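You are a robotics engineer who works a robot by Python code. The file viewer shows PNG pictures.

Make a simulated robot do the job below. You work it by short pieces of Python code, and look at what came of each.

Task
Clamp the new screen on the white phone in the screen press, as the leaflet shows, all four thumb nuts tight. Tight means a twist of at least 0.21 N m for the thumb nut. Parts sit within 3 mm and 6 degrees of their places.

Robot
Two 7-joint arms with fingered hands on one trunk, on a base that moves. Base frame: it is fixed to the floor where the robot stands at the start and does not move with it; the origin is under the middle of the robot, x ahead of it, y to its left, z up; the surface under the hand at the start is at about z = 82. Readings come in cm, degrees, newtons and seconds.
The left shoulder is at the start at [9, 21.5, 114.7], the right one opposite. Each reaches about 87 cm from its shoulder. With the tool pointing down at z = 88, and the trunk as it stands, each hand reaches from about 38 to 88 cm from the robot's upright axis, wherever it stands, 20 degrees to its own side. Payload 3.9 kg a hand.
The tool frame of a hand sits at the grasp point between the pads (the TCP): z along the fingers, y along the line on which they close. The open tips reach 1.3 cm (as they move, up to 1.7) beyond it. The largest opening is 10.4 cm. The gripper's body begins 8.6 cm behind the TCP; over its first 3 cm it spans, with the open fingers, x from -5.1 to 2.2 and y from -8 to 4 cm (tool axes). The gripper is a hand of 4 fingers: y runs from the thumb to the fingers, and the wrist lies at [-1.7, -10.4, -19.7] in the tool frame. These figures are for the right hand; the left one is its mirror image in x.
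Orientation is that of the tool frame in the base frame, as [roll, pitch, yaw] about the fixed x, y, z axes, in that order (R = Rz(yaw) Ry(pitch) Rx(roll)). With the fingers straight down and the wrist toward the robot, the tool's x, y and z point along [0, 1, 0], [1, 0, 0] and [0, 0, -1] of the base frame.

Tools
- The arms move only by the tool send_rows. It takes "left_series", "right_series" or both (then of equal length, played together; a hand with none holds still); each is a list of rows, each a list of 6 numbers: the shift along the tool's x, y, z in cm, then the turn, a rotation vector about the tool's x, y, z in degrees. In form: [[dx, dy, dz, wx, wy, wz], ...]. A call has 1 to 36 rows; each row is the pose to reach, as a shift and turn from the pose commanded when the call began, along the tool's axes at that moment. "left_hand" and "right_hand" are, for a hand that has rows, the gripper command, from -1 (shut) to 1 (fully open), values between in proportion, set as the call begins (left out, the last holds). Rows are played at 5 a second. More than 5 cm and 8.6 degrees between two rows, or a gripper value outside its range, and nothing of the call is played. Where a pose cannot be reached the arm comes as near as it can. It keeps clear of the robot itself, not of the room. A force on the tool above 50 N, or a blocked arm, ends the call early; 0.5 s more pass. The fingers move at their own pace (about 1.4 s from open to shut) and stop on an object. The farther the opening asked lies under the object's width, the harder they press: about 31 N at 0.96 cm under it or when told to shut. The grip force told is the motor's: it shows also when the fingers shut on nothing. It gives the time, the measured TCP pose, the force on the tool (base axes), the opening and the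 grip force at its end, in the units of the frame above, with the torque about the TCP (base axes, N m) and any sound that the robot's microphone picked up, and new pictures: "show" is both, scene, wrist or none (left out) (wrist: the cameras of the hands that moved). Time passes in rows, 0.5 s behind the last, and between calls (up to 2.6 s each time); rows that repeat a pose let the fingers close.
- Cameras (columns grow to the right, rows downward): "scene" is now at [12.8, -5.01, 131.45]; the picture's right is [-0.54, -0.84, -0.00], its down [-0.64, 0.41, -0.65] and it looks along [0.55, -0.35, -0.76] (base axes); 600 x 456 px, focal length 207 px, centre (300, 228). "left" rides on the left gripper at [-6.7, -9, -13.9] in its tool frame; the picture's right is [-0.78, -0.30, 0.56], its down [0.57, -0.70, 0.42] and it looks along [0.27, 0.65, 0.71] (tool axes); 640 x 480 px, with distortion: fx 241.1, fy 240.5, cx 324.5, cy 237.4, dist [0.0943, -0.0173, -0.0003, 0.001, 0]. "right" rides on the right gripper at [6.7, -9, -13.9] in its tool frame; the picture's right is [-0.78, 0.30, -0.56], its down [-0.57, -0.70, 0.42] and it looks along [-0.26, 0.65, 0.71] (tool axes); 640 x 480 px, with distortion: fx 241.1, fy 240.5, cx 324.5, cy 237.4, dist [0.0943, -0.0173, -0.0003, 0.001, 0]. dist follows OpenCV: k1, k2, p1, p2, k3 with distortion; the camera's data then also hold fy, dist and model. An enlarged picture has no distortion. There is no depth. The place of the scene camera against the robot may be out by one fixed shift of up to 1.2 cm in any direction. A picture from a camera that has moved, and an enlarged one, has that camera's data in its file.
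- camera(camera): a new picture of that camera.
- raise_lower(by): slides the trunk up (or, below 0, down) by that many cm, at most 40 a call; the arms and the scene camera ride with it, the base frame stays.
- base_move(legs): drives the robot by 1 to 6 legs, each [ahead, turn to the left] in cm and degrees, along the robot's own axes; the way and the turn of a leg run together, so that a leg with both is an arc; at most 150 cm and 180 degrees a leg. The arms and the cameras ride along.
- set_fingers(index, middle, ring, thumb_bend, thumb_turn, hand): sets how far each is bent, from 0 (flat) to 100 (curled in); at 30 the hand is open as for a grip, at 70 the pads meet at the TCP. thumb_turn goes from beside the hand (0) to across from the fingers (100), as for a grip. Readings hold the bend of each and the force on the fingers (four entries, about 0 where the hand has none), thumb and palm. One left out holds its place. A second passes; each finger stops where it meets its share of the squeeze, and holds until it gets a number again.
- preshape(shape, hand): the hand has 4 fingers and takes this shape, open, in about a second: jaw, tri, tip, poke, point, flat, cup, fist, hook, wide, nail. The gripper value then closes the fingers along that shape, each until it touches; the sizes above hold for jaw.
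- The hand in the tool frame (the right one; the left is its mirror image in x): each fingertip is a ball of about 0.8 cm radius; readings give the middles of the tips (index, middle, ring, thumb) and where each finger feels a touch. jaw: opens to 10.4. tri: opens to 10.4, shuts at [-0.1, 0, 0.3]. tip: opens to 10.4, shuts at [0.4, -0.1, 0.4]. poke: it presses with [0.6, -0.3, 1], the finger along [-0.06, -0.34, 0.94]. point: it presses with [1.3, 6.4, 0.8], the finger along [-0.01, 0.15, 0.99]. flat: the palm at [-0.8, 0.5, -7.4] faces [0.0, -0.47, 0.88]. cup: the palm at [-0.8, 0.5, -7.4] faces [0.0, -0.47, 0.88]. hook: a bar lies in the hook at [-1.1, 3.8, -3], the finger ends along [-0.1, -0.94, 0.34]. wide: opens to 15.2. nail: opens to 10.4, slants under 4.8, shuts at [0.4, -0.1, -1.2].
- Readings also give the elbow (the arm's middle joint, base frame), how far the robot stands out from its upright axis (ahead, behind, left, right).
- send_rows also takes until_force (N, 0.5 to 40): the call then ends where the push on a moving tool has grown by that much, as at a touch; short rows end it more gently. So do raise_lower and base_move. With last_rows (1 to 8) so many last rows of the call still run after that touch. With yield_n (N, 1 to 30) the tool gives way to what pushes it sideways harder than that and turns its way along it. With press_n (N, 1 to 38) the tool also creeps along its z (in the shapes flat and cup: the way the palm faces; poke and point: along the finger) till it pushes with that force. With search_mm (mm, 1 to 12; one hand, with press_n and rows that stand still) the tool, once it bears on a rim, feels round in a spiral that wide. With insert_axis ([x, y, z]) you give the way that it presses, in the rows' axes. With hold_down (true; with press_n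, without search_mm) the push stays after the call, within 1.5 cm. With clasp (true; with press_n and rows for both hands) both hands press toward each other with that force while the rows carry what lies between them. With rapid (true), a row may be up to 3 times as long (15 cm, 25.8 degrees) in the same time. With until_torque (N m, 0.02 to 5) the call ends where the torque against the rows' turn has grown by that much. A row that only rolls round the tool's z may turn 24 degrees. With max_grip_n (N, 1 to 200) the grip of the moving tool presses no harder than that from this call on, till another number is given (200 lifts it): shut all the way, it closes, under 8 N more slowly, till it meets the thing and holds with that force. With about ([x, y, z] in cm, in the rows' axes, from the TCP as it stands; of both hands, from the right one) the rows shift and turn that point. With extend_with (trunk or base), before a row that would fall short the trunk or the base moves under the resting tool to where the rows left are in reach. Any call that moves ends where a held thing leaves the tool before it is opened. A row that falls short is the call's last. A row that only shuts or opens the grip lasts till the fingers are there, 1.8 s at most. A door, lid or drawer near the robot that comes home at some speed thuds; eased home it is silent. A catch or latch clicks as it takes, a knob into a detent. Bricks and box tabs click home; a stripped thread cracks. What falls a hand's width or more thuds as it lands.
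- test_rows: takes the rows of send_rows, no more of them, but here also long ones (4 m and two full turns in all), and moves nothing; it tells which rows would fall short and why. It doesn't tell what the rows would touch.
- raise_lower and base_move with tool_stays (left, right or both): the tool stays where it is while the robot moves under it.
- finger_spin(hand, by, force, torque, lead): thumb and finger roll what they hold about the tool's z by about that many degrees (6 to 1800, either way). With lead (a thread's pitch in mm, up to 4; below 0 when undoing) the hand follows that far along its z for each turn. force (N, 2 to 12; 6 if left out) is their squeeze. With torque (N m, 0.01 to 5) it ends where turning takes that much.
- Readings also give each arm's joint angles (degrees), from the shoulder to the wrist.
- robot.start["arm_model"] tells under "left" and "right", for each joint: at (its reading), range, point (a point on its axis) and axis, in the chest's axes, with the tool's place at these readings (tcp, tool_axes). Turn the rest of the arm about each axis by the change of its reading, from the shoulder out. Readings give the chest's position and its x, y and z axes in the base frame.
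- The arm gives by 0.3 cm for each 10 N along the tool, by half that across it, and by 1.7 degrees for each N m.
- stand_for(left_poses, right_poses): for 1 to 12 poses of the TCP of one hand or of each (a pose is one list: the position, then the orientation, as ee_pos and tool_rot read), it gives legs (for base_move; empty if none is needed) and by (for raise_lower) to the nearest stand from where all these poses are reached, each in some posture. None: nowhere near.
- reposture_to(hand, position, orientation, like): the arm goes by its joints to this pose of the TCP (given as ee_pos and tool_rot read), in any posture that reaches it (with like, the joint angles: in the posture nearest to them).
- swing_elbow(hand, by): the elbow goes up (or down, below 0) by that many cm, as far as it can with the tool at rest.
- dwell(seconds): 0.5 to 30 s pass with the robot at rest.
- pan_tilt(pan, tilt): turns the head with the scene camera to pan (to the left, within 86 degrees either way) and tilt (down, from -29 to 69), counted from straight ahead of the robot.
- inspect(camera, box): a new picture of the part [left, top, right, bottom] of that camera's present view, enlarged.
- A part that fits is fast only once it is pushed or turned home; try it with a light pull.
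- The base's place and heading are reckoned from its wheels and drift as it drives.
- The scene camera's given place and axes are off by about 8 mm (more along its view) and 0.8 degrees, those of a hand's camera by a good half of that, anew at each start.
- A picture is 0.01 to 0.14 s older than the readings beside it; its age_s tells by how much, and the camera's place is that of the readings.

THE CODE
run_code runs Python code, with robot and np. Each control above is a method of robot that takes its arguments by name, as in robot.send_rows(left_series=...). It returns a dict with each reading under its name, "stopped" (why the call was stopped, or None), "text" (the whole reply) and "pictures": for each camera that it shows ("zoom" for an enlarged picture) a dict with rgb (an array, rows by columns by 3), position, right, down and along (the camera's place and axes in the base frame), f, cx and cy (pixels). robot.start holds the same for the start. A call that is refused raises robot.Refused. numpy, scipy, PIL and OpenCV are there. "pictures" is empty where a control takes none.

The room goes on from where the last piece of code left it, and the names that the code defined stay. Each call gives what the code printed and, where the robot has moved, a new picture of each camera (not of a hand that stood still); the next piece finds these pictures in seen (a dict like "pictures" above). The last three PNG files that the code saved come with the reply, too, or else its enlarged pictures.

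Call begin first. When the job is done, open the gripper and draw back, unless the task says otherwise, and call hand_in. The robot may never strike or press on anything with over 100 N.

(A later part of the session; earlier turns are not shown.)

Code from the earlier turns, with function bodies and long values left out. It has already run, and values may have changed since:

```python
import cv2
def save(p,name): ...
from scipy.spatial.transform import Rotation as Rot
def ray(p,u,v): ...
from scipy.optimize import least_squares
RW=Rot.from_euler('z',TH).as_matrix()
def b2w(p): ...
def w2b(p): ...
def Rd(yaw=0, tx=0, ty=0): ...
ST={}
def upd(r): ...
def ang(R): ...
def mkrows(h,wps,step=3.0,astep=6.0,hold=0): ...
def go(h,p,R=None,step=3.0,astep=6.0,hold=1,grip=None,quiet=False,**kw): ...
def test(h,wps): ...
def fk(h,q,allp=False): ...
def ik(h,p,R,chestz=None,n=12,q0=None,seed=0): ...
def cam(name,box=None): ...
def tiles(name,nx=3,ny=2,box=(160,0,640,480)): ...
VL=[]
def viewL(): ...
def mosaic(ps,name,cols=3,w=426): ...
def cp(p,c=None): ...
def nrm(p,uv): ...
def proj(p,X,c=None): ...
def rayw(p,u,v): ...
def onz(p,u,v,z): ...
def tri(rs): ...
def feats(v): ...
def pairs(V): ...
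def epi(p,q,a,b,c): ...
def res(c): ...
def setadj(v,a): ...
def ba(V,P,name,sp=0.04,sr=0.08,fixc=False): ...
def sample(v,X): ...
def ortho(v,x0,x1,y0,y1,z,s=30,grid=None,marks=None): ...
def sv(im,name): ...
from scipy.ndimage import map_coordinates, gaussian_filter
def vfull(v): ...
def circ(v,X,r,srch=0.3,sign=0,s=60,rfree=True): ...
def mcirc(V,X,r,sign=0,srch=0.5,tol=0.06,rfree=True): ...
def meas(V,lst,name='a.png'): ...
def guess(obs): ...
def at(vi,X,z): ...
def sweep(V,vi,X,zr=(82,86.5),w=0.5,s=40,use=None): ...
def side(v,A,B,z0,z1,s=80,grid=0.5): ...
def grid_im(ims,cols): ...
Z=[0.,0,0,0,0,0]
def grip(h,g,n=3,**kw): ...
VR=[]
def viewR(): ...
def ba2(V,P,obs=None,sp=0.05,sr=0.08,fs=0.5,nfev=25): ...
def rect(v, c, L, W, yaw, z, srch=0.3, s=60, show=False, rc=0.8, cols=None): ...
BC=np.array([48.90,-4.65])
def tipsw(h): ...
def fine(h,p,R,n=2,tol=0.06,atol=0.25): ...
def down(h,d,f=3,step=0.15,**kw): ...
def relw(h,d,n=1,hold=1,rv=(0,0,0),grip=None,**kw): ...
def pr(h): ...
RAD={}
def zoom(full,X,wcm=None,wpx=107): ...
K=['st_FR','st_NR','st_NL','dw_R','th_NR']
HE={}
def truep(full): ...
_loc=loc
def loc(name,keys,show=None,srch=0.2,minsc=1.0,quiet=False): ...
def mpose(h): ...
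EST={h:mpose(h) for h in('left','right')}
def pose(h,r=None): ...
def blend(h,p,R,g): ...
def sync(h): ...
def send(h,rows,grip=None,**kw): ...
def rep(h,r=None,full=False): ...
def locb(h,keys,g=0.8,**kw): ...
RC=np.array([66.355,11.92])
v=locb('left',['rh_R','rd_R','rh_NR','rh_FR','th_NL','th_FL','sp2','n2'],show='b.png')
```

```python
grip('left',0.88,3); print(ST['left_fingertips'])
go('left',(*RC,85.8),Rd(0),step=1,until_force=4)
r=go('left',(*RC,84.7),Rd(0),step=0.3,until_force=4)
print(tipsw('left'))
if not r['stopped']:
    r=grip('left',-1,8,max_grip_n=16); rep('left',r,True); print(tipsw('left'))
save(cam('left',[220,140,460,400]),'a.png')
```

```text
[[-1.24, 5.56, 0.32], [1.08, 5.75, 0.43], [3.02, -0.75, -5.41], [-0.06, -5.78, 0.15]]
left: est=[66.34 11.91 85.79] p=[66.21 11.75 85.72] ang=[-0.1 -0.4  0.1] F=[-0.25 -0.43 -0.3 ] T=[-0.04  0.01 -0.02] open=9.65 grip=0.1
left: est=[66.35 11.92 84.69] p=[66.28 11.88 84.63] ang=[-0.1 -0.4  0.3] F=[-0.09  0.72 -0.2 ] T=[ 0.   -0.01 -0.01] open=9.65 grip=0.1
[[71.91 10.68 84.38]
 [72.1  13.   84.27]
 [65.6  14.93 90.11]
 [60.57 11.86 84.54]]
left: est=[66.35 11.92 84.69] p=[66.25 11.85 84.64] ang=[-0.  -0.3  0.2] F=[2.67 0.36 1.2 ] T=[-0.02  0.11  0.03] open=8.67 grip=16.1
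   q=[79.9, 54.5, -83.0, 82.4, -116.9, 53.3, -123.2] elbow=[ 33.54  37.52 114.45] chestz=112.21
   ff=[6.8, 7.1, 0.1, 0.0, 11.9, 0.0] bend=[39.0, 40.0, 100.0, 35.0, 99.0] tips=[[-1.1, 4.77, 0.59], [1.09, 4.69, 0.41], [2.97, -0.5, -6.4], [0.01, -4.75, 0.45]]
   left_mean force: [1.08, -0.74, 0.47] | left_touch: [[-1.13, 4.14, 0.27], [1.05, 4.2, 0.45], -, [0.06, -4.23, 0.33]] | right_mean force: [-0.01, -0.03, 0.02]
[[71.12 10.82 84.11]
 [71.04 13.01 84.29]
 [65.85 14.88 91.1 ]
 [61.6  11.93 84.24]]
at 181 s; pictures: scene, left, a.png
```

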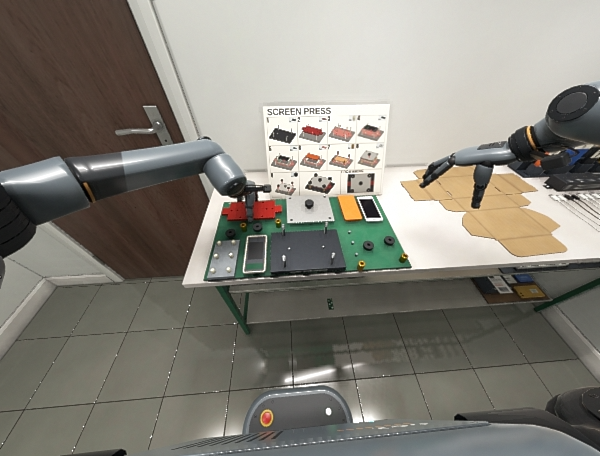

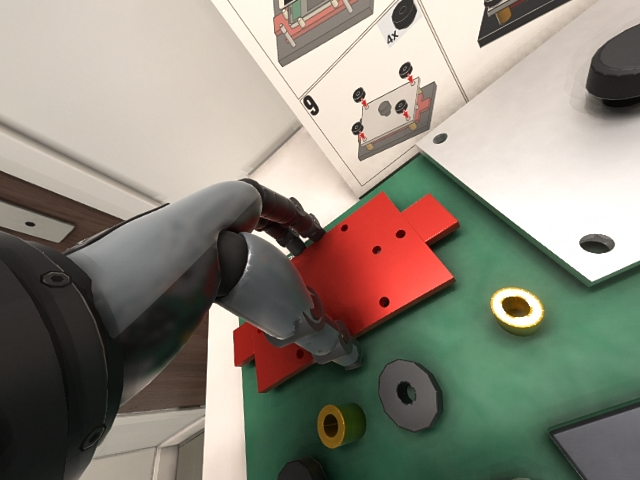

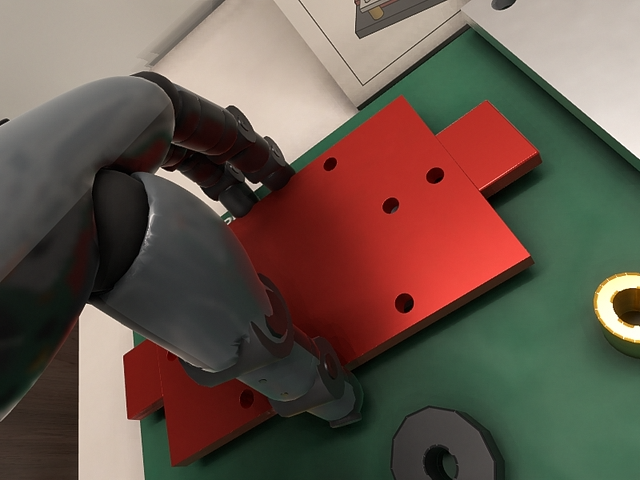

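```python
REDM={'rh_FL':(3.44,3.5,0),'rh_FR':(3.44,-3.5,0),'rh_NL':(-3.44,3.5,0),'rh_NR':(-3.44,-3.5,0),'rh_L':(0,6.745,0),'rh_R':(0,-6.745,0),'rd_L':(0,4.8,0),'rd_R':(0,-4.8,0)}
def objpose(full,model,keys,c0,rv0=(0,0,0),r=None,sign=1,srch=0.35,show='b.png',prior=(1,1,1,3,3,3)):
    x=np.r_[c0,rv0].astype(float); x0=x.copy(); zs={}
    for it in range(2):
        ob=[];ims=[]
        for k in keys:
            X=x[:3]+Rot.from_rotvec(x[3:],degrees=True).apply(model[k])
            if k not in zs: zs[k]=zoom(full,X)
            z=zs[k]
            if z is None: continue
            c=circ(z,X,r or RAD[k][0],srch if it==0 else 0.1,sign)
            if c is None: continue
            ims.append(cv2.resize(c[3],(100,100),interpolation=cv2.INTER_AREA))
            if c[2]<0.7: continue
            o,M=cp(z); Y=(c[0]-o)@M; ob.append((k,Y[:2]/Y[2]))
        o,M=cp(full)
        def f(x):
            e=[]
            for k,n in ob: Y=(x[:3]+Rot.from_rotvec(x[3:],degrees=True).apply(model[k])-o)@M; e+=list((Y[:2]/Y[2]-n)*Y[2]/0.01)
            e=np.array(e); return np.r_[np.sign(e)*np.sqrt(2*np.log1p(e**2/2)),(x-x0)/prior]
        s=least_squares(f,x); x=s.x
    if show: sv(np.hstack(ims),show)
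    print('  obj',x[:3].round(3),'rot',x[3:],'res',s.fun[:-6].round(1),[o[0] for o in ob])
    return x[:3],Rot.from_rotvec(x[3:],degrees=True).as_matrix()
go('left',(*RC,87.7),Rd(0),step=0.6,hold=3); rep('left',full=True); print(ST.get('left_mean force'))
v=locb('left',['th_NL','th_FL','sp2','n2','sp1','knob'],show='c.png')
c,Ro=objpose(v,REDM,['rh_FR','rh_NR','rh_R','rd_R','rh_NL'],(*RC,87.55))
p,R=v['true']; INH=(R.T@(c-p),R.T@Ro); print(INH[0])
```

```text
left: est=[66.36 11.93 87.69] p=[66.39 12.   87.62] ang=[-0.1 -0.4  0.2] F=[ 0.35 -0.83 -2.1 ] T=[0.02 0.02 0.  ] open=8.63 grip=16.1
   left_mean force: [-0.12, 0.11, -3.08] | left_touch: [[-1.14, 4.11, 0.43], [1.12, 4.15, 0.35], -, [-0.01, -4.26, 0.24]] | right_mean force: [-0.13, 0.14, 0.07]
left: est=[66.36 11.93 87.69] p=[66.39 12.   87.62] ang=[-0.1 -0.4  0.2] F=[ 0.35 -0.83 -2.1 ] T=[0.02 0.02 0.  ] open=8.63 grip=16.1
   q=[82.0, 56.1, -81.8, 83.6, -114.6, 55.6, -124.9] elbow=[ 33.06  37.71 115.76] chestz=112.09
   ff=[6.0, 6.0, 0.0, 0.0, 11.8, 0.0] bend=[39.0, 40.0, 100.0, 35.0, 98.0] tips=[[-1.1, 4.77, 0.59], [1.09, 4.69, 0.41], [3.0, -0.45, -6.42], [-0.16, -4.96, 0.41]]
[-0.12, 0.11, -3.08]
  loc left [66.4  11.94 87.74] [ 0.06 -0.25  0.35] adj [ 0.07  0.03 -0.08  0.02  0.01 -0.03]
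  obj [66.27 11.93 87.49] rot [ 1.56 -0.89  0.6 ] res [-0.2  0.2 -0.1  0.   0.3 -0.2 -0.   0.1  0.  -0.1] ['rh_FR', 'rh_NR', 'rh_R', 'rd_R', 'rh_NL']
[-0.01 -0.13  0.25]
at 183 s; pictures: scene, left, c.png, b.png
```

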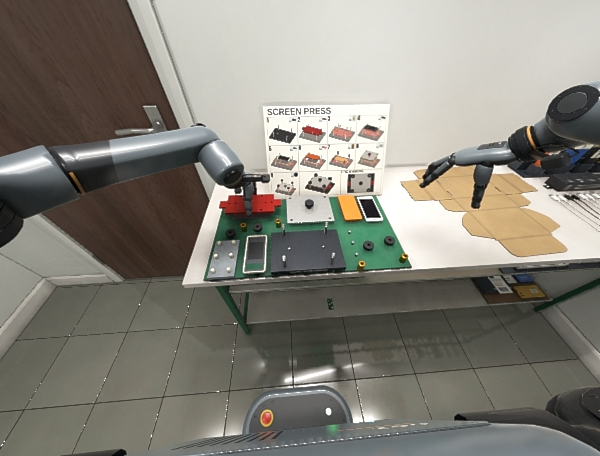

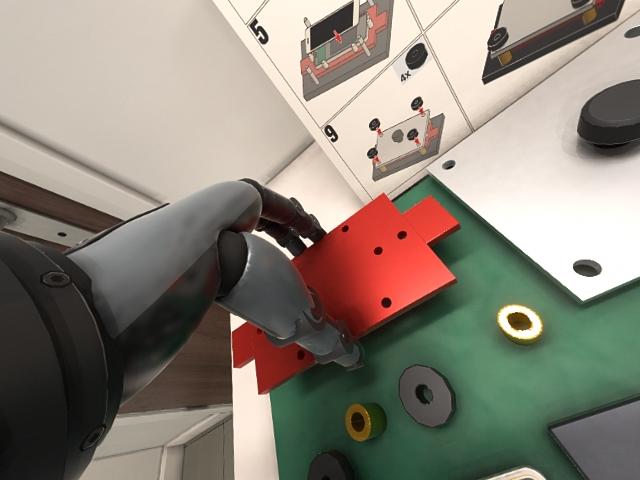

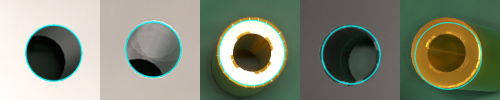

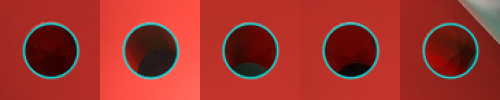

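```python
upd(robot.dwell(seconds=3))
v=locb('left',['th_NL','th_FL','sp2','n2','knob'])
c,Ro=objpose(v,REDM,['rh_FR','rh_NR','rh_R','rd_R','rh_NL'],c)
p,R=v['true']; INH2=(R.T@(c-p),R.T@Ro); print(INH2[0]-INH[0],Rot.from_matrix(INH2[1]@INH[1].T).as_rotvec(degrees=True)); INH=INH2
def handfor(c,Ro=np.eye(3)):
    R=Ro@INH[1].T; return np.array(c,float)-R@INH[0],R
```

```text
loc left [66.39 11.94 87.73] [ 0.06 -0.25  0.35] adj [ 0.06  0.02 -0.08  0.02  0.   -0.03]
  obj [66.21 11.95 87.59] rot [-0.93 -0.17  0.32] res [-0.3  0.6  0.1  0.4  0.4 -0.6 -0.1 -0.  -0.1 -0.4] ['rh_FR', 'rh_NR', 'rh_R', 'rd_R', 'rh_NL']
[ 0.03 -0.06 -0.11] [ 0.71 -2.49  0.29]
at 186 s; pictures: scene, b.png
```

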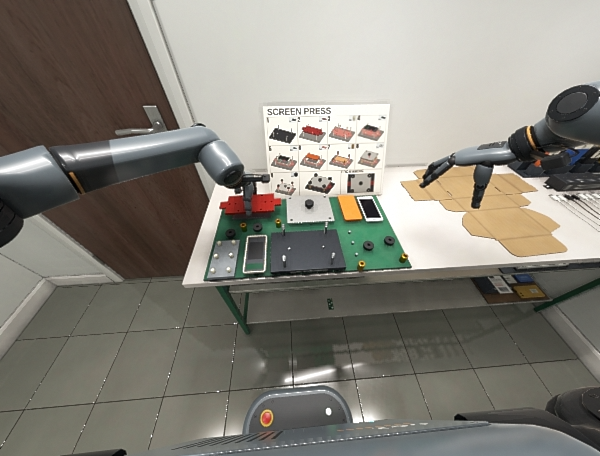

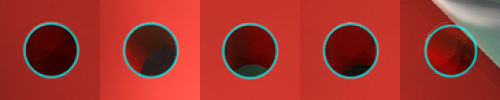

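```python
ims=[]
for i in range(3):
    f=cam('left'); 
    for k in ['rh_NL','rh_R']:
        X=c+Ro@np.array(REDM[k]); z=zoom(f,X); ims.append(ortho(z,X[0]-1,X[0]+1,X[1]-1,X[1]+1,X[2],150))
    upd(robot.dwell(seconds=1)); print(ST['left_fingertips'],ST['left_touch'],ST['left_finger forces'])
sv(grid_im(ims,2),'a.png')
save(cam('left',[220,140,460,400]),'b.png')
```

```text
[[-1.11, 4.7, 0.37], [1.08, 4.57, 0.4], [3.0, -0.45, -6.42], [-0.02, -4.92, 0.4]] [[-1.14, 4.11, 0.4], [1.07, 4.08, 0.39], None, [0.01, -4.27, 0.32]] [6.1, 6.3, 0.0, 0.1, 12.4, 0.0]
[[-1.11, 4.7, 0.37], [1.08, 4.57, 0.4], [3.0, -0.45, -6.42], [-0.02, -4.92, 0.4]] [[-1.2, 4.17, 0.41], [1.04, 4.13, 0.41], None, [0.02, -4.3, 0.31]] [6.1, 6.3, 0.0, 0.0, 12.3, 0.0]
[[-1.11, 4.7, 0.37], [1.08, 4.57, 0.4], [3.0, -0.45, -6.42], [-0.02, -4.92, 0.4]] [[-1.11, 4.08, 0.4], [1.12, 4.21, 0.37], None, [0.01, -4.25, 0.3]] [5.9, 6.2, 0.0, 0.0, 12.1, 0.0]
at 189 s; pictures: scene, a.png, b.png
```

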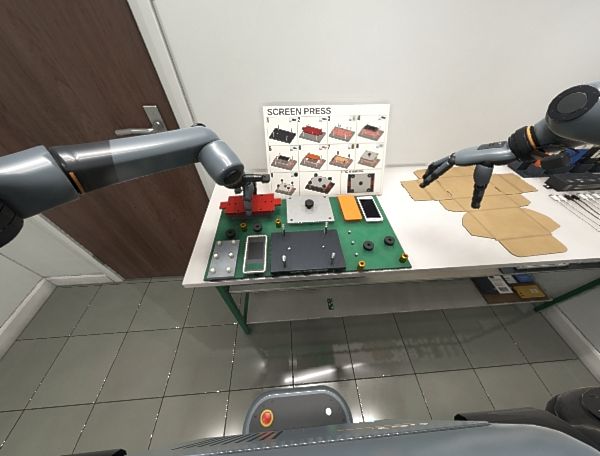

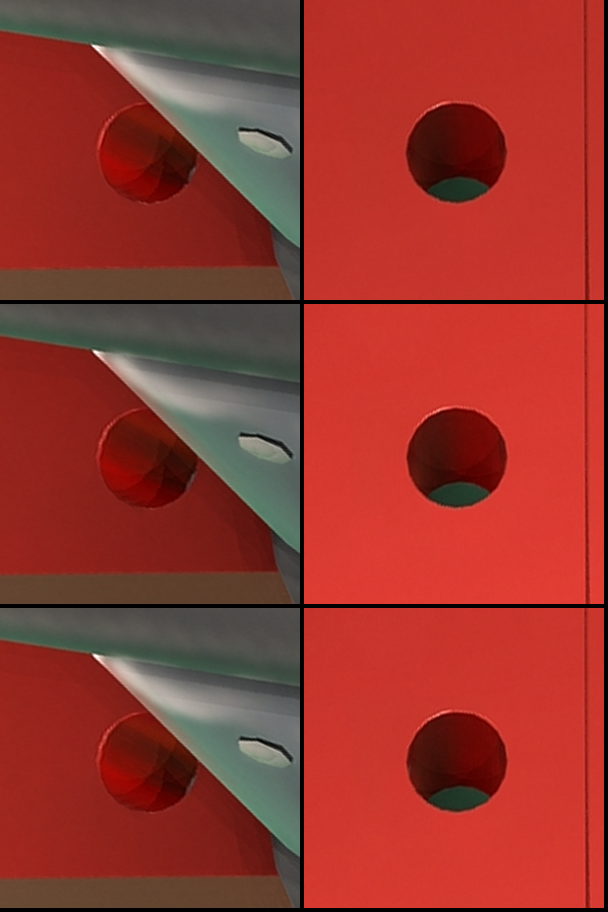

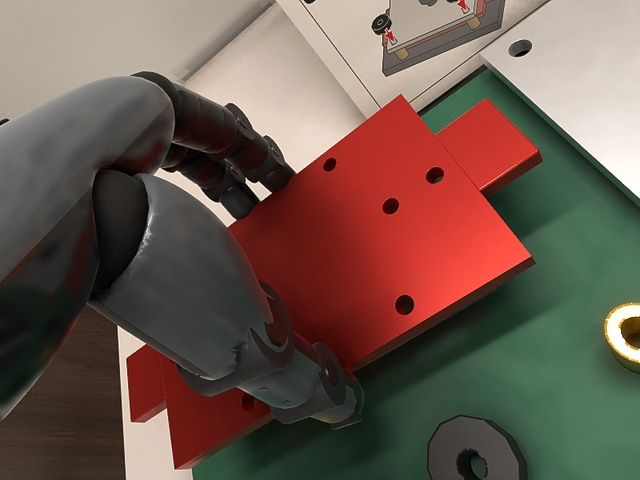

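```python
def m_line(a,b,sp=0.15):
    a=np.array(a,float);b=np.array(b,float);L=np.linalg.norm(b-a);n=max(2,int(L/sp)); t=(np.arange(n)+.5)/n
    return np.c_[a+t[:,None]*(b-a),np.tile((b-a)/L,(n,1))]
def m_circ(c,r,n=24,a0=0,a1=360):
    t=np.radians(a0+(a1-a0)*(np.arange(n)+.5)/n)
    return np.c_[c[0]+r*np.cos(t),c[1]+r*np.sin(t),np.full(n,c[2]),-np.sin(t),np.cos(t),np.zeros(n)]
def m_rect(hx,hy,z=0,rc=0.1,c=(0,0),sp=0.15):
    m=np.vstack([m_line((hx,-hy+rc,z),(hx,hy-rc,z),sp),m_line((-hx,-hy+rc,z),(-hx,hy-rc,z),sp),m_line((-hx+rc,hy,z),(hx-rc,hy,z),sp),m_line((-hx+rc,-hy,z),(hx-rc,-hy,z),sp)])
    m[:,:2]+=c; return m
def xf(m,c,R): return np.c_[m[:,:3]@R.T+c,m[:,3:6]@R.T]
def edges(p,W,rng,minmag=0.12):
    if 'g' not in p: p['g']=gaussian_filter(np.sqrt(p['rgb'].astype(np.float32)),(1,1,0))
    H,Wd=p['rgb'].shape[:2]; uv=proj(p,W[:,:3]); t=proj(p,W[:,:3]+0.01*W[:,3:6])-uv; t/=np.linalg.norm(t,axis=1)[:,None]+1e-9; n=np.c_[-t[:,1],t[:,0]]
    o,M=cp(p); sc=p['f']/np.maximum((W[:,:3]-o)@M[:,2],1)
    k=np.where((uv[:,0]>8)&(uv[:,0]<Wd-8)&(uv[:,1]>8)&(uv[:,1]<H-8))[0]
    if len(k)==0: return None
    R_=max(2.5,rng*np.median(sc[k])); ds=np.arange(-R_-1,R_+1.01,0.5); prof=0
    for a in(-2,0,2):
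        Q=uv[k,None]+ds[None,:,None]*n[k,None]+a*t[k,None]
        prof=prof+np.stack([map_coordinates(p['g'][...,c],[Q[...,1],Q[...,0]],order=1,mode='nearest') for c in range(3)],-1)/3
    g=np.linalg.norm(np.gradient(prof,axis=1),axis=2)*2
    pk=np.zeros_like(g); pk[:,1:-1]=g[:,1:-1]*((g[:,1:-1]>=g[:,:-2])&(g[:,1:-1]>=g[:,2:]))
    j=np.argmax(np.sqrt(pk)*np.exp(-0.5*(ds/R_/0.8)**2),1); j=np.clip(j,1,len(ds)-2); ii=np.arange(len(k))
    a,b,c=g[ii,j-1],g[ii,j],g[ii,j+1]; d=ds[j]+0.5*np.clip(0.5*(a-c)/(a-2*b+c-1e-9),-1,1)
    ok=pk[ii,j]>minmag
    return k[ok],(uv[k]+d[:,None]*n[k])[ok],n[k][ok],sc[k][ok]
def fitpose(ps,model,c0,R0_=np.eye(3),prior=(.5,.5,.5,2,2,2),rngs=(0.25,0.15,0.08,0.05),show=None,quiet=False,sig=0.012):
    x=np.zeros(6); c0=np.array(c0,float); mf=model if callable(model) else (lambda p,c,R:model)
    def P(x): return c0+x[:3],Rot.from_rotvec(x[3:],degrees=True).as_matrix()@R0_
    for rng in rngs:
        ms=[mf(p,*P(x)) for p in ps]
        E=[edges(p,xf(m,*P(x)),rng) for p,m in zip(ps,ms)]; s_=max(sig,rng/5)
        def f(x,raw=False):
            c,R=P(x); e=[((proj(p,m[E_[0],:3]@R.T+c)-E_[1])*E_[2]).sum(1)/E_[3] for p,m,E_ in zip(ps,ms,E) if E_ is not None and len(E_[0])]
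            e=np.concatenate(e)
            if raw: return e
            e=e/s_; return np.r_[np.sign(e)*np.sqrt(np.log1p(e**2))*0.5,x/np.array(prior)]
        s=least_squares(f,x); x=s.x
    e=f(x,True); c,R=P(x); sd=np.sqrt(np.diag(np.linalg.inv(s.jac.T@s.jac)))
    if not quiet: print('  fit',c.round(3),'rot',Rot.from_matrix(R).as_rotvec(degrees=True),'inl',int((abs(e)<0.02).sum()),'/',len(e),'sd',sd.round(2))
    if show: sv(grid_im([overlay(p,xf(m,c,R)) for p,m in zip(ps,ms)],2),show)
    return c,R
def overlay(p,W,col=(0,255,255),im=None):
    im=p['rgb'].copy() if im is None else im
    for u,v in proj(p,W[:,:3]):
        if 0<u<im.shape[1] and 0<v<im.shape[0]: cv2.circle(im,(int(u*16),int(v*16)),12,col,-1,cv2.LINE_AA,4)
    return im
RED=np.vstack([m_line((4.235,-7.5,0),(4.235,7.5,0)),m_line((-4.235,-7.5,0),(-4.235,7.5,0))]+[m_line((sx*1.6,sy*7.55,0),(sx*4.1,sy*7.55,0)) for sx in(1,-1) for sy in(1,-1)]+[m_circ(c_,.31,16) for c_ in REDM.values()])
# check the outline on the survey pictures
sv(ortho(VL[11],61,72,0,24,84.55,40,1,marks=xf(RED,np.r_[RC,84.55],np.eye(3))[::4]),'a.png')
print([[float(y) for y in x[:2]] for x in rect(VL[11],RC,8.45,15.1,0,84.55)],[[float(y) for y in x[:2]] for x in rect(VL[1],RC,8.45,15.1,0,84.55)])
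```

```text
[[0.9, 4.242], [1.75, 4.192], [0.83, 7.633], [1.04, 7.6]] [[1.0, 4.208], [1.7, 4.208], [0.8, 7.617], [0.89, 7.617]]
at 189 s; pictures: a.png
```

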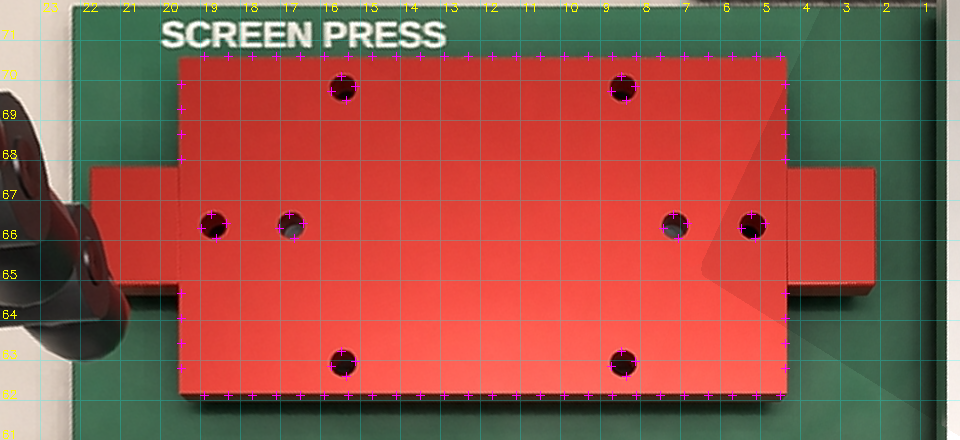

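```python
RED=np.vstack([m_line((4.21,-7.5,0),(4.21,7.5,0)),m_line((-4.21,-7.5,0),(-4.21,7.5,0))]+[m_line((sx*1.6,sy*7.61,0),(sx*4.1,sy*7.61,0)) for sx in(1,-1) for sy in(1,-1)]+[m_circ(c_,.31,16) for c_ in REDM.values()])
go('left',(*RC,92.5),Rd(0),step=1,quiet=True)
go('left',(*BC,92.5),Rd(0),step=1.5)
upd(robot.preshape(shape='fist',hand='right'))
OBS_R=((51,-25,95),Rd(80,-30,0))
print(test('right',[OBS_R]))
go('right',(51,-30,99),Rd(70,-10,0),quiet=True); go('right',*OBS_R); rep('right',full=True)
```

```text
left: est=[48.86 -4.63 92.51] p=[48.81 -4.61 92.53] ang=[-0.   0.1 -0.3] F=[ 0.72  0.09 -2.8 ] T=[0.   0.   0.01] open=8.56 grip=16.2
   left_touch: [[-1.08, 4.11, 0.63], [1.11, 4.12, 0.52], -, [-0.17, -4.29, 0.36]]
every row is in reach
right fingertips at the last pose, as now bent (base frame): [[35.0, -45.0, 99.3], [36.6, -46.1, 99.1], [37.9, -47.5, 99.3], [35.8, -40.9, 97.9]]
right: est=[ 50.96 -25.03  95.04] p=[ 50.91 -25.08  95.1 ] ang=[ 79.87 -30.1    0.1 ] F=[ 0.26 -0.11  0.  ] T=[ 0.01 -0.01  0.03] open=0.0 grip=0.0
   left_touch: [[-1.11, 4.12, 0.48], [1.17, 4.15, 0.53], -, [0.01, -4.35, 0.4]]
right: est=[ 50.96 -25.03  95.04] p=[ 50.91 -25.08  95.1 ] ang=[ 79.87 -30.1    0.1 ] F=[ 0.26 -0.11  0.  ] T=[ 0.01 -0.01  0.03] open=0.0 grip=0.0
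   q=[25.3, 86.7, -22.6, 101.6, 151.9, -63.0, -75.3] elbow=[ 15.23 -50.38 111.39] chestz=111.88
   ff=[0.0, 0.0, 0.0, 0.1, 0.0, 0.0] bend=[99.0, 100.0, 100.0, 85.0, 84.0] tips=[[0.81, -0.53, -5.49], [-1.1, -0.7, -5.61], [-2.98, -0.97, -6.06], [2.13, 1.61, -1.84]]
at 199 s; pictures: scene, right, left
```

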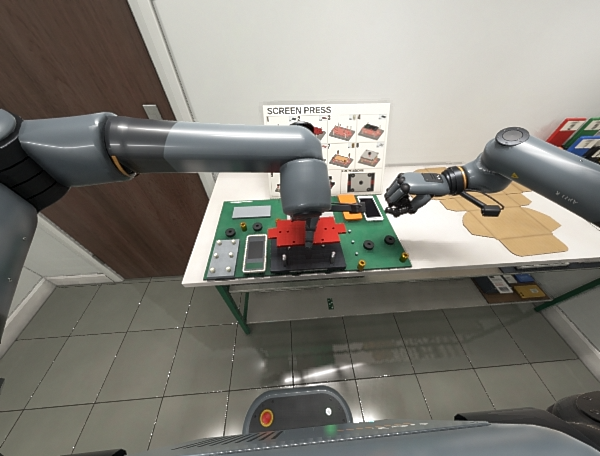

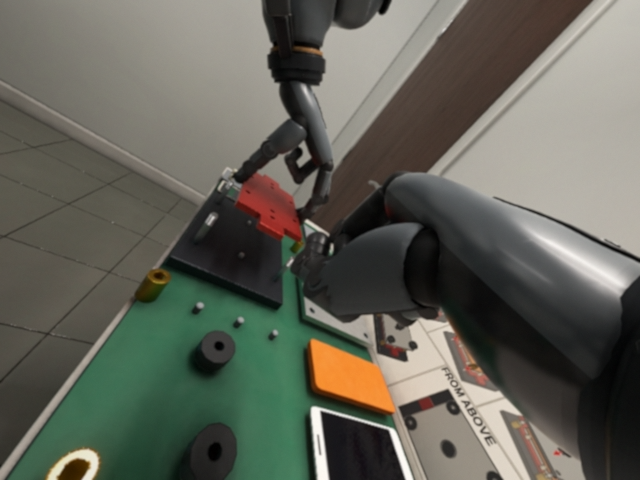

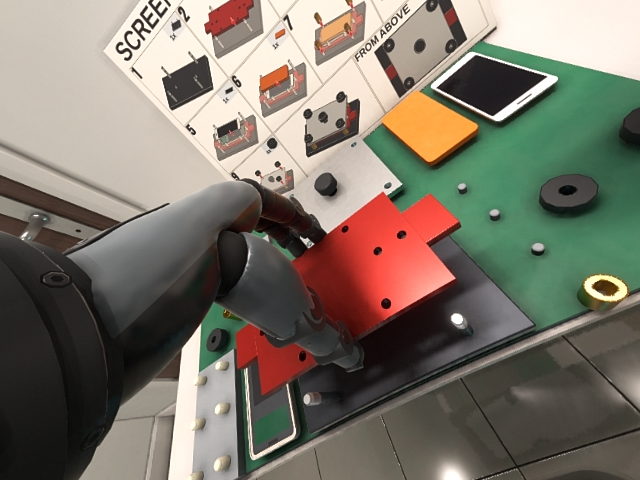

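```python
def box_for(full,Ws,pad=6,minw=60):
    uv=proj(full,Ws); H,W=full['rgb'].shape[:2]
    l,t=uv.min(0)-pad; r,b=uv.max(0)+pad; w=max(r-l,(b-t)*W/H,minw); w=min(w,W); h=w*H/W
    cx=np.clip((l+r)/2,w/2,W-w/2); cy=np.clip((t+b)/2,h/2,H-h/2); return [cx-w/2,cy-h/2,cx+w/2,cy+h/2]
def zbox(full,Ws,**kw):
    z=cam(full['name'],box_for(full,Ws,**kw))
    if 'adj' in full: z['adj']=full['adj']
    return z
def corners(c,hx,hy,dz=0): return np.array([[c[0]+a*hx,c[1]+b*hy,c[2]+e] for a in(1,-1) for b in(1,-1) for e in(0,dz)])
r=go('left',(*BC,87.2),Rd(0),step=0.6,until_force=3)
vl=locb('left',['st_FR','st_NR','st_NL','th_NR','n3','th_FR'],show='c.png')
vr=loc('right',['st_FR','st_NR','st_NL','sp3','n3','n4'],show='a.png')
c0=vl['true'][0]+vl['true'][1]@np.array([0,-0.1,0.2])
ps=[zbox(vl,corners(c0+[0,-4.5,0],4.3,3.3)),zbox(vl,corners(c0+[-2,5,0],2.3,2.7)),zbox(vr,corners(c0,4.3,7.7))]
c,Ro=fitpose(ps,RED,c0,show='b.png')
c_,Ro_=fitpose(ps[:2],RED,c0)
```

```text
left: est=[48.9  -4.66 87.16] p=[48.89 -4.67 87.11] ang=[-0.   0.1 -0.3] F=[-0.92 -0.39 -2.9 ] T=[ 0.01 -0.02  0.02] open=8.58 grip=16.1
   left_touch: [[-1.14, 4.05, 0.49], [1.12, 4.13, 0.57], -, [0.0, -4.28, 0.46]]
  loc left [48.92 -4.59 87.17] [ 0.04  0.15 -0.16] adj [-0.09  0.03  0.12 -0.01  0.05 -0.03]
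loc right ['st_NR', 'sp3', 'n3', 'n4'] adj [ 0.07  0.04 -0.08 -0.02 -0.03 -0.03] res [ 0.1 -0.2  0.3  1.1 -0.2  0.4 -0.2 -0.7] 
   true [ 51.05 -25.    94.95] [ 79.93 -30.03   0.01]
   TCP [ 51.02 -25.02  95.04] [ 79.69 -30.     0.04]
  fit [48.75 -4.56 86.84] rot [-1.45 -0.55  0.06] inl 518 / 627 sd [0.   0.   0.   0.03 0.04 0.03]
  fit [48.76 -4.55 86.84] rot [-1.51 -0.52  0.05] inl 267 / 297 sd [0.01 0.   0.01 0.1  0.09 0.04]
at 202 s; pictures: scene, left, c.png, a.png, b.png
```

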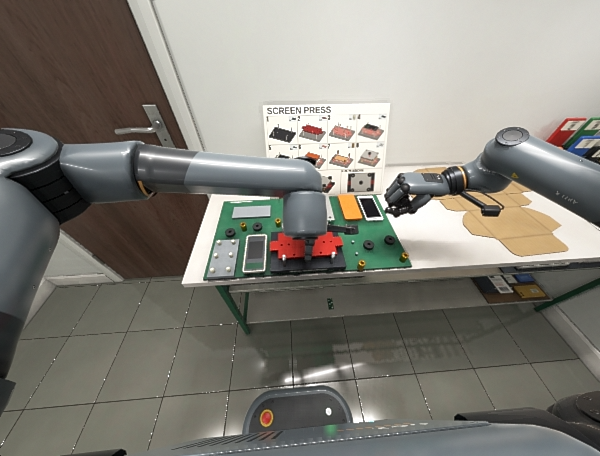

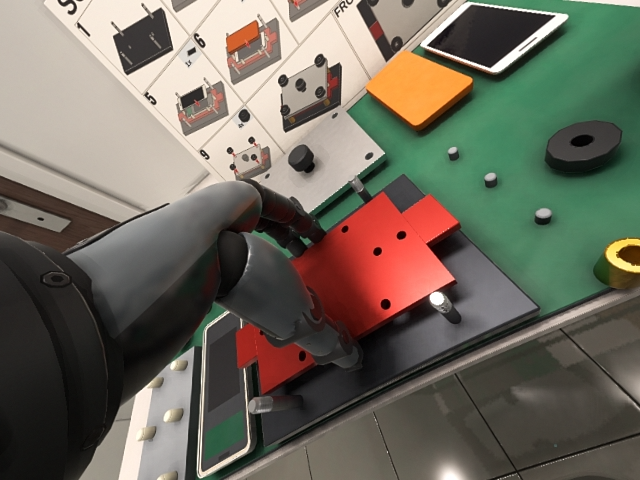

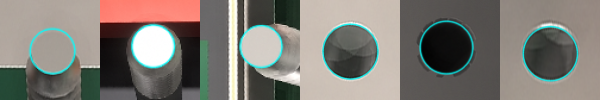

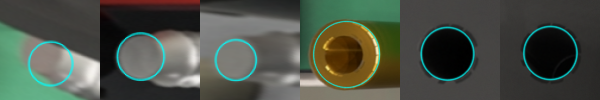

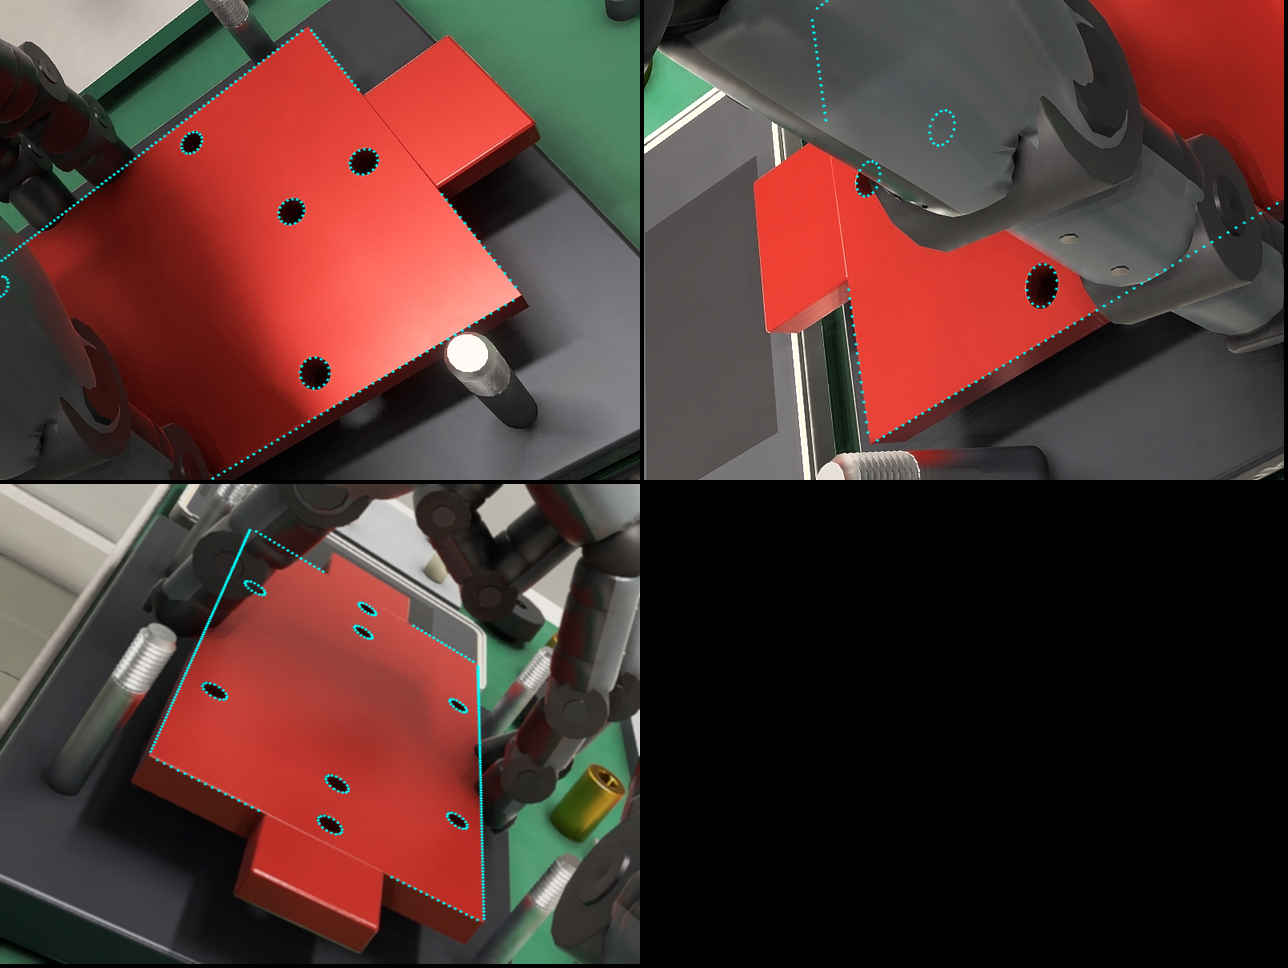

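```python
def correct(h,c,Ro,ct,Rt=np.eye(3),n=3,hold=2,**kw):
    p,R=pose(h); dR=Rt@Ro.T; pn=np.array(ct)+dR@(p-c)
    return relw(h,pn-p,n,hold,rv=Rot.from_matrix(dR).as_rotvec(degrees=True),**kw)
r=correct('left',c,Ro,(48.895,-4.64,86.15),n=4)
def measred(c0):
    vl=locb('left',['st_FR','st_NR','st_NL','th_NR','th_FR'])
    ps=[zbox(vl,corners(c0+[0,-4.5,0],4.3,3.3)),zbox(vl,corners(c0+[-2,5,0],2.3,2.7)),zbox(vr,corners(c0,4.3,7.7))]
    return fitpose(ps,RED,c0,show='b.png')
c,Ro=measred(np.array([48.895,-4.64,86.15])); rep('left')
```

```text
loc left [49.04 -4.63 86.45] [0.01 0.63 1.47] adj [ 0.05 -0.06 -0.06 -0.06 -0.04  0.06]
  fit [48.8  -4.61 86.12] rot [ 0.44 -0.08  0.28] inl 477 / 613 sd [0.   0.   0.   0.03 0.05 0.03]
left: est=[49.04 -4.65 86.45] p=[48.96 -4.7  86.47] ang=[0.01 0.6  1.4 ] F=[ 0.04 -0.09 -3.7 ] T=[ 0.   -0.01  0.  ] open=8.53 grip=16.7
at 204 s; pictures: scene, left, b.png
```

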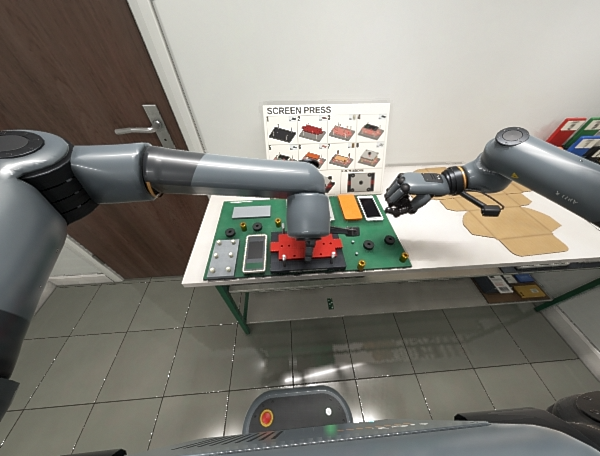

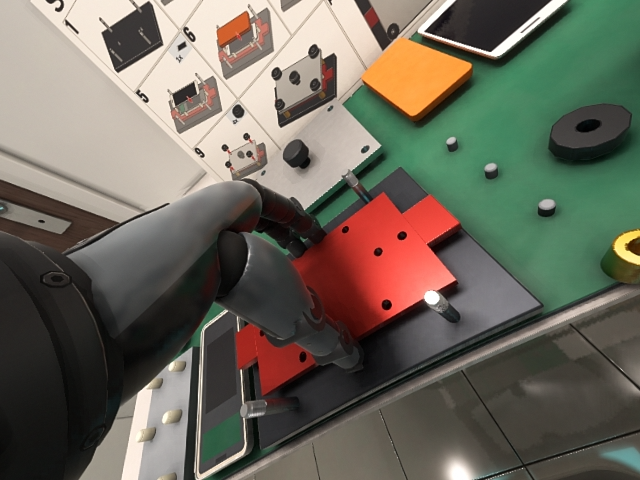

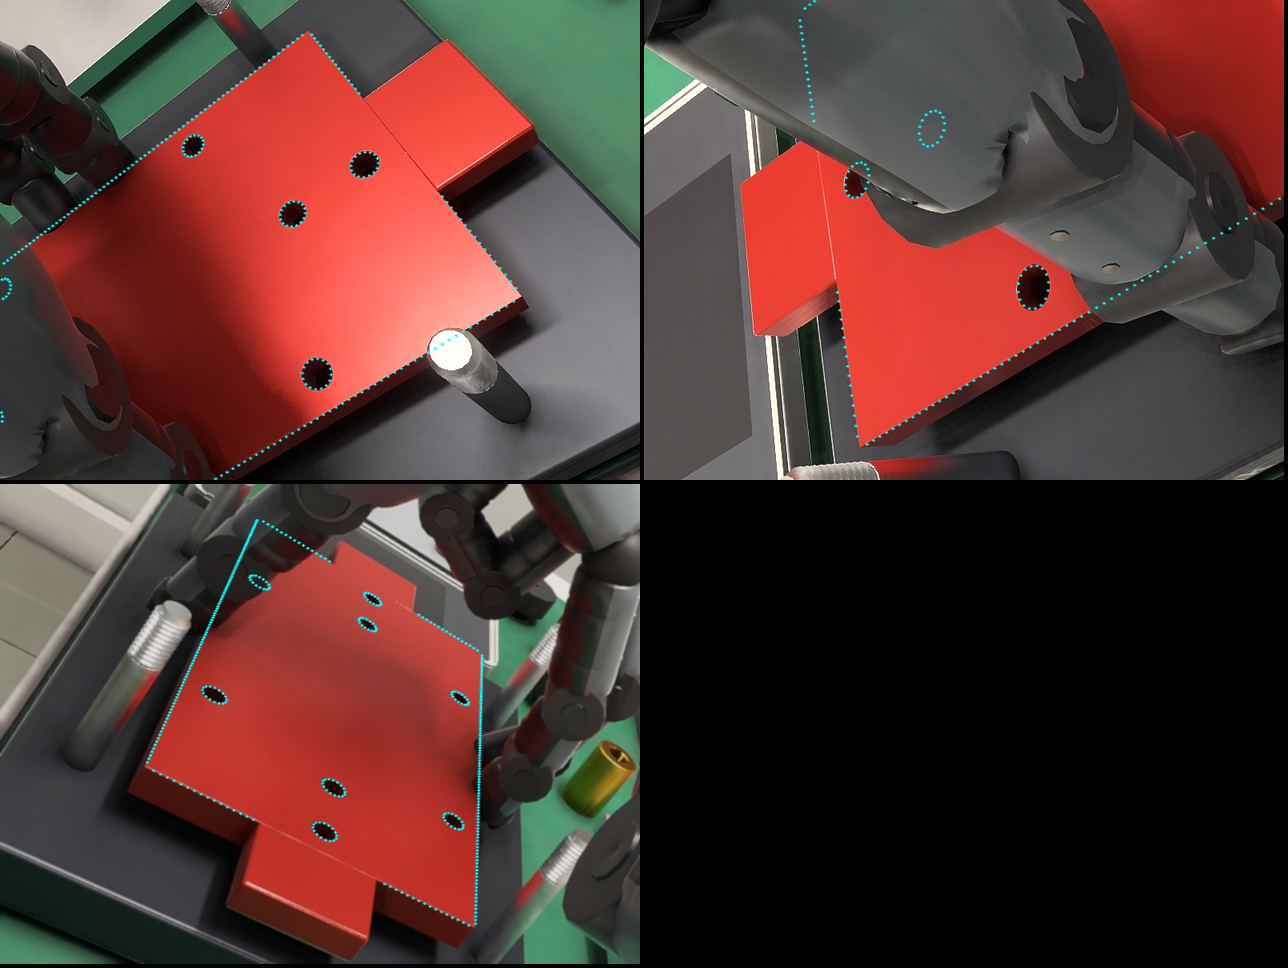

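```python
r=correct('left',c,Ro,(48.895,-4.64,86.1),n=2)
c,Ro=measred(np.array([48.895,-4.64,86.1]))
if np.linalg.norm(c[:2]-[48.895,-4.64])<0.07:
    r=down('left',0.95,5,0.07)
    upd(robot.dwell(seconds=0.5)); print(ST['left_mean force'],ST['left_finger forces'],ST.get('left_touch'))
    c,Ro=measred(np.array([48.895,-4.64,pose('left')[0][2]-0.33]))
```

```text
loc left [49.16 -4.68 86.5 ] [-0.48  0.7   0.87] adj [ 0.04 -0.13  0.03 -0.04 -0.02  0.04]
  fit [48.95 -4.65 86.21] rot [ 0.58  0.53 -0.18] inl 476 / 626 sd [0.   0.   0.   0.03 0.05 0.03]
left: est=[49.16 -4.68 85.93] p=[49.1  -4.77 85.93] ang=[-0.39  0.6   1.  ] F=[-0.04  0.09 -1.5 ] T=[ 0.02 -0.08 -0.01] open=8.5 grip=16.3
   left_touch: [[-1.05, 4.13, 0.51], [1.06, 4.22, 0.52], -, [0.01, -4.39, 0.35]] | stopped in row 14 (left hand): the force on the tool changed by as much as was asked; the commanded pose now lies on the row's line, as far along as the tool got
[0.1, 0.13, -1.96] [5.8, 7.1, 0.0, 0.0, 11.6, 0.0] [[-1.02, 4.11, 0.52], [0.94, 4.11, 0.6], None, [-0.01, -4.45, 0.45]]
  loc left [49.16 -4.69 85.82] [-0.44  0.6   0.94] adj [ 0.    0.12 -0.03  0.04  0.02  0.12]
  fit [48.94 -4.67 85.5 ] rot [ 0.32  0.09 -0.05] inl 478 / 619 sd [0.   0.   0.   0.03 0.05 0.03]
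at 209 s; pictures: scene, left, b.png
```

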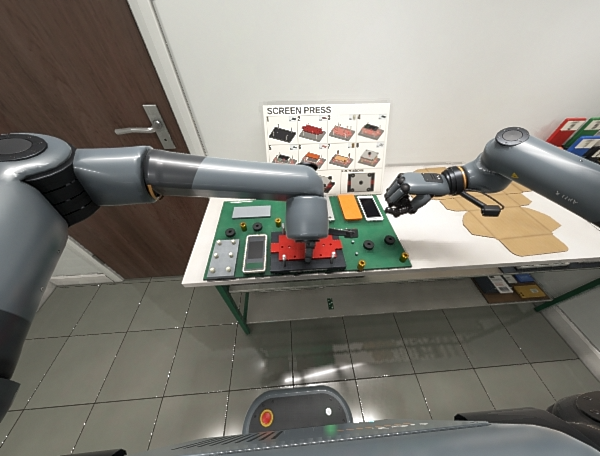

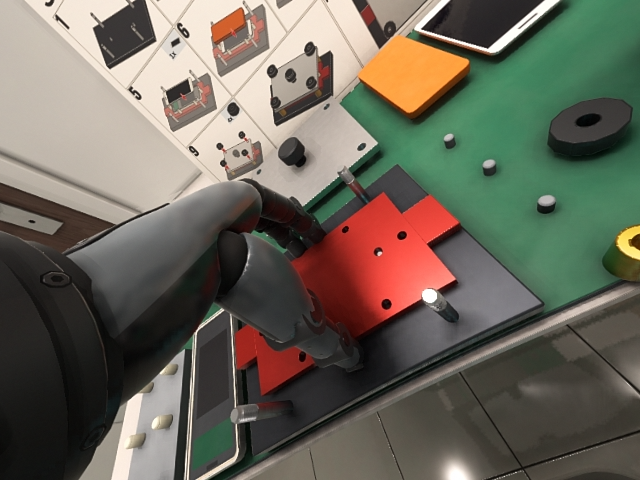

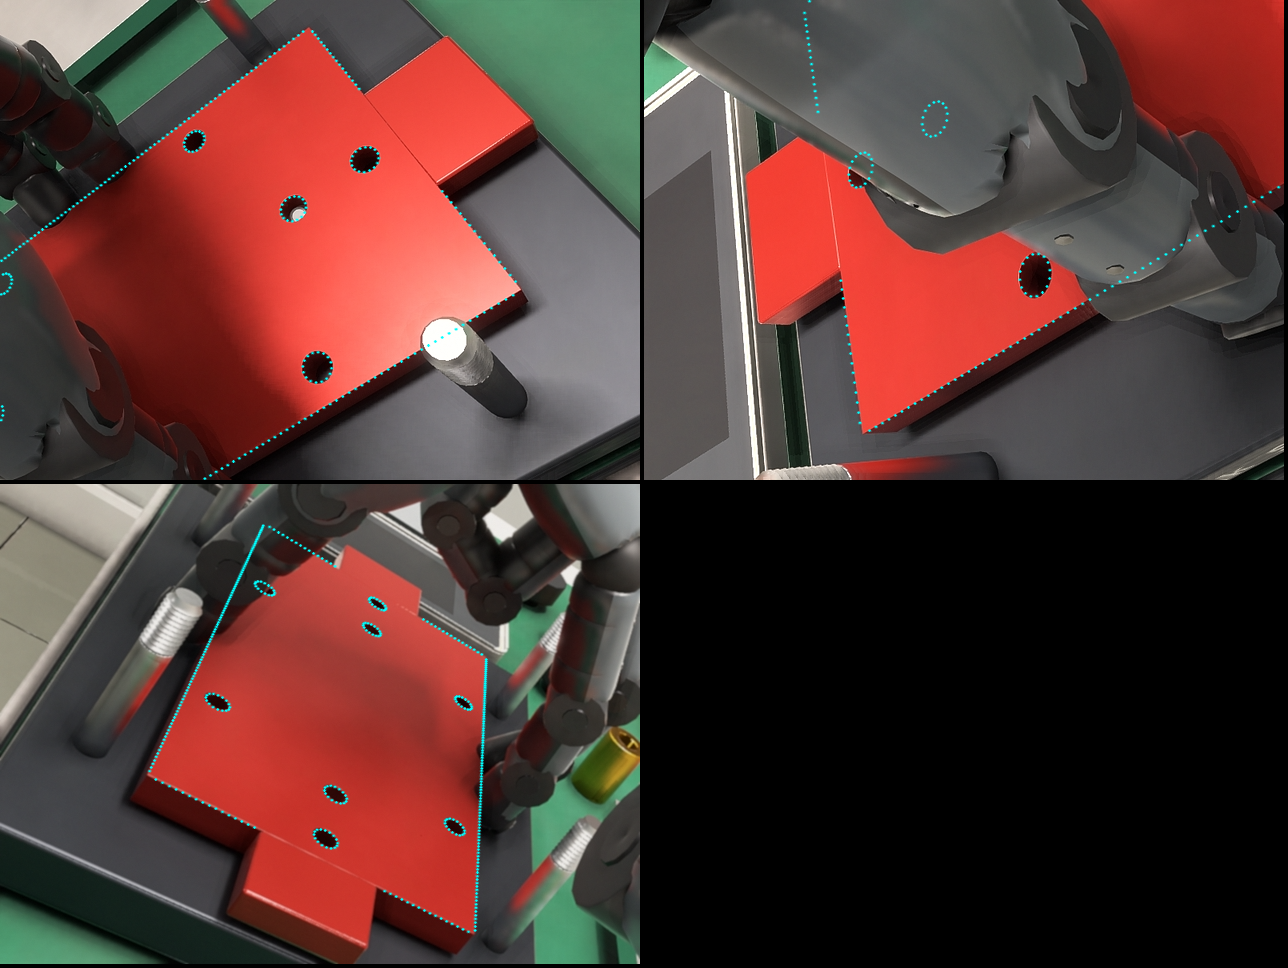

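```python
relw('left',(0,0,0.05),1,0)
r=grip('left',0.9,6); rep('left',r,True)
go('left',(*BC,89),Rd(0),step=0.8)
c,Ro=measred(np.array([48.895,-4.64,85.28]))
```

```text
left: est=[49.15 -4.69 85.89] p=[49.12 -4.78 85.98] ang=[-0.39  0.7   0.9 ] F=[ 1.14 -0.39  0.4 ] T=[ 0.04 -0.01  0.01] open=9.88 grip=0.0
   q=[89.9, 38.9, -85.0, 105.2, -124.1, 76.7, -88.8] elbow=[ 37.1   29.45 116.31] chestz=111.88
   ff=[0.0, 0.1, 0.0, 0.0, 0.0, 0.0] bend=[32.0, 32.0, 95.0, 33.0, 98.0] tips=[[-1.19, 5.72, 0.4], [1.12, 5.72, 0.41], [2.91, -0.71, -5.43], [0.03, -5.66, 0.25]]
   left_mean force: [0.04, 0.17, -0.24] | right_mean force: [-0.11, 0.11, -0.03]
left: est=[48.89 -4.65 89.  ] p=[48.83 -4.66 89.03] ang=[-0.  0.  0.] F=[-0.6 -0.9 -0.4] T=[-0.02 -0.03 -0.04] open=9.88 grip=0.0
  loc left [48.9  -4.63 89.03] [ 0.07 -0.04  0.26] adj [ 0.06  0.03  0.06  0.01 -0.02  0.02]
  fit [48.87 -4.67 85.31] rot [ 0.13 -0.14  0.01] inl 507 / 658 sd [0.   0.   0.   0.03 0.05 0.02]
at 213 s; pictures: scene, left, b.png
```

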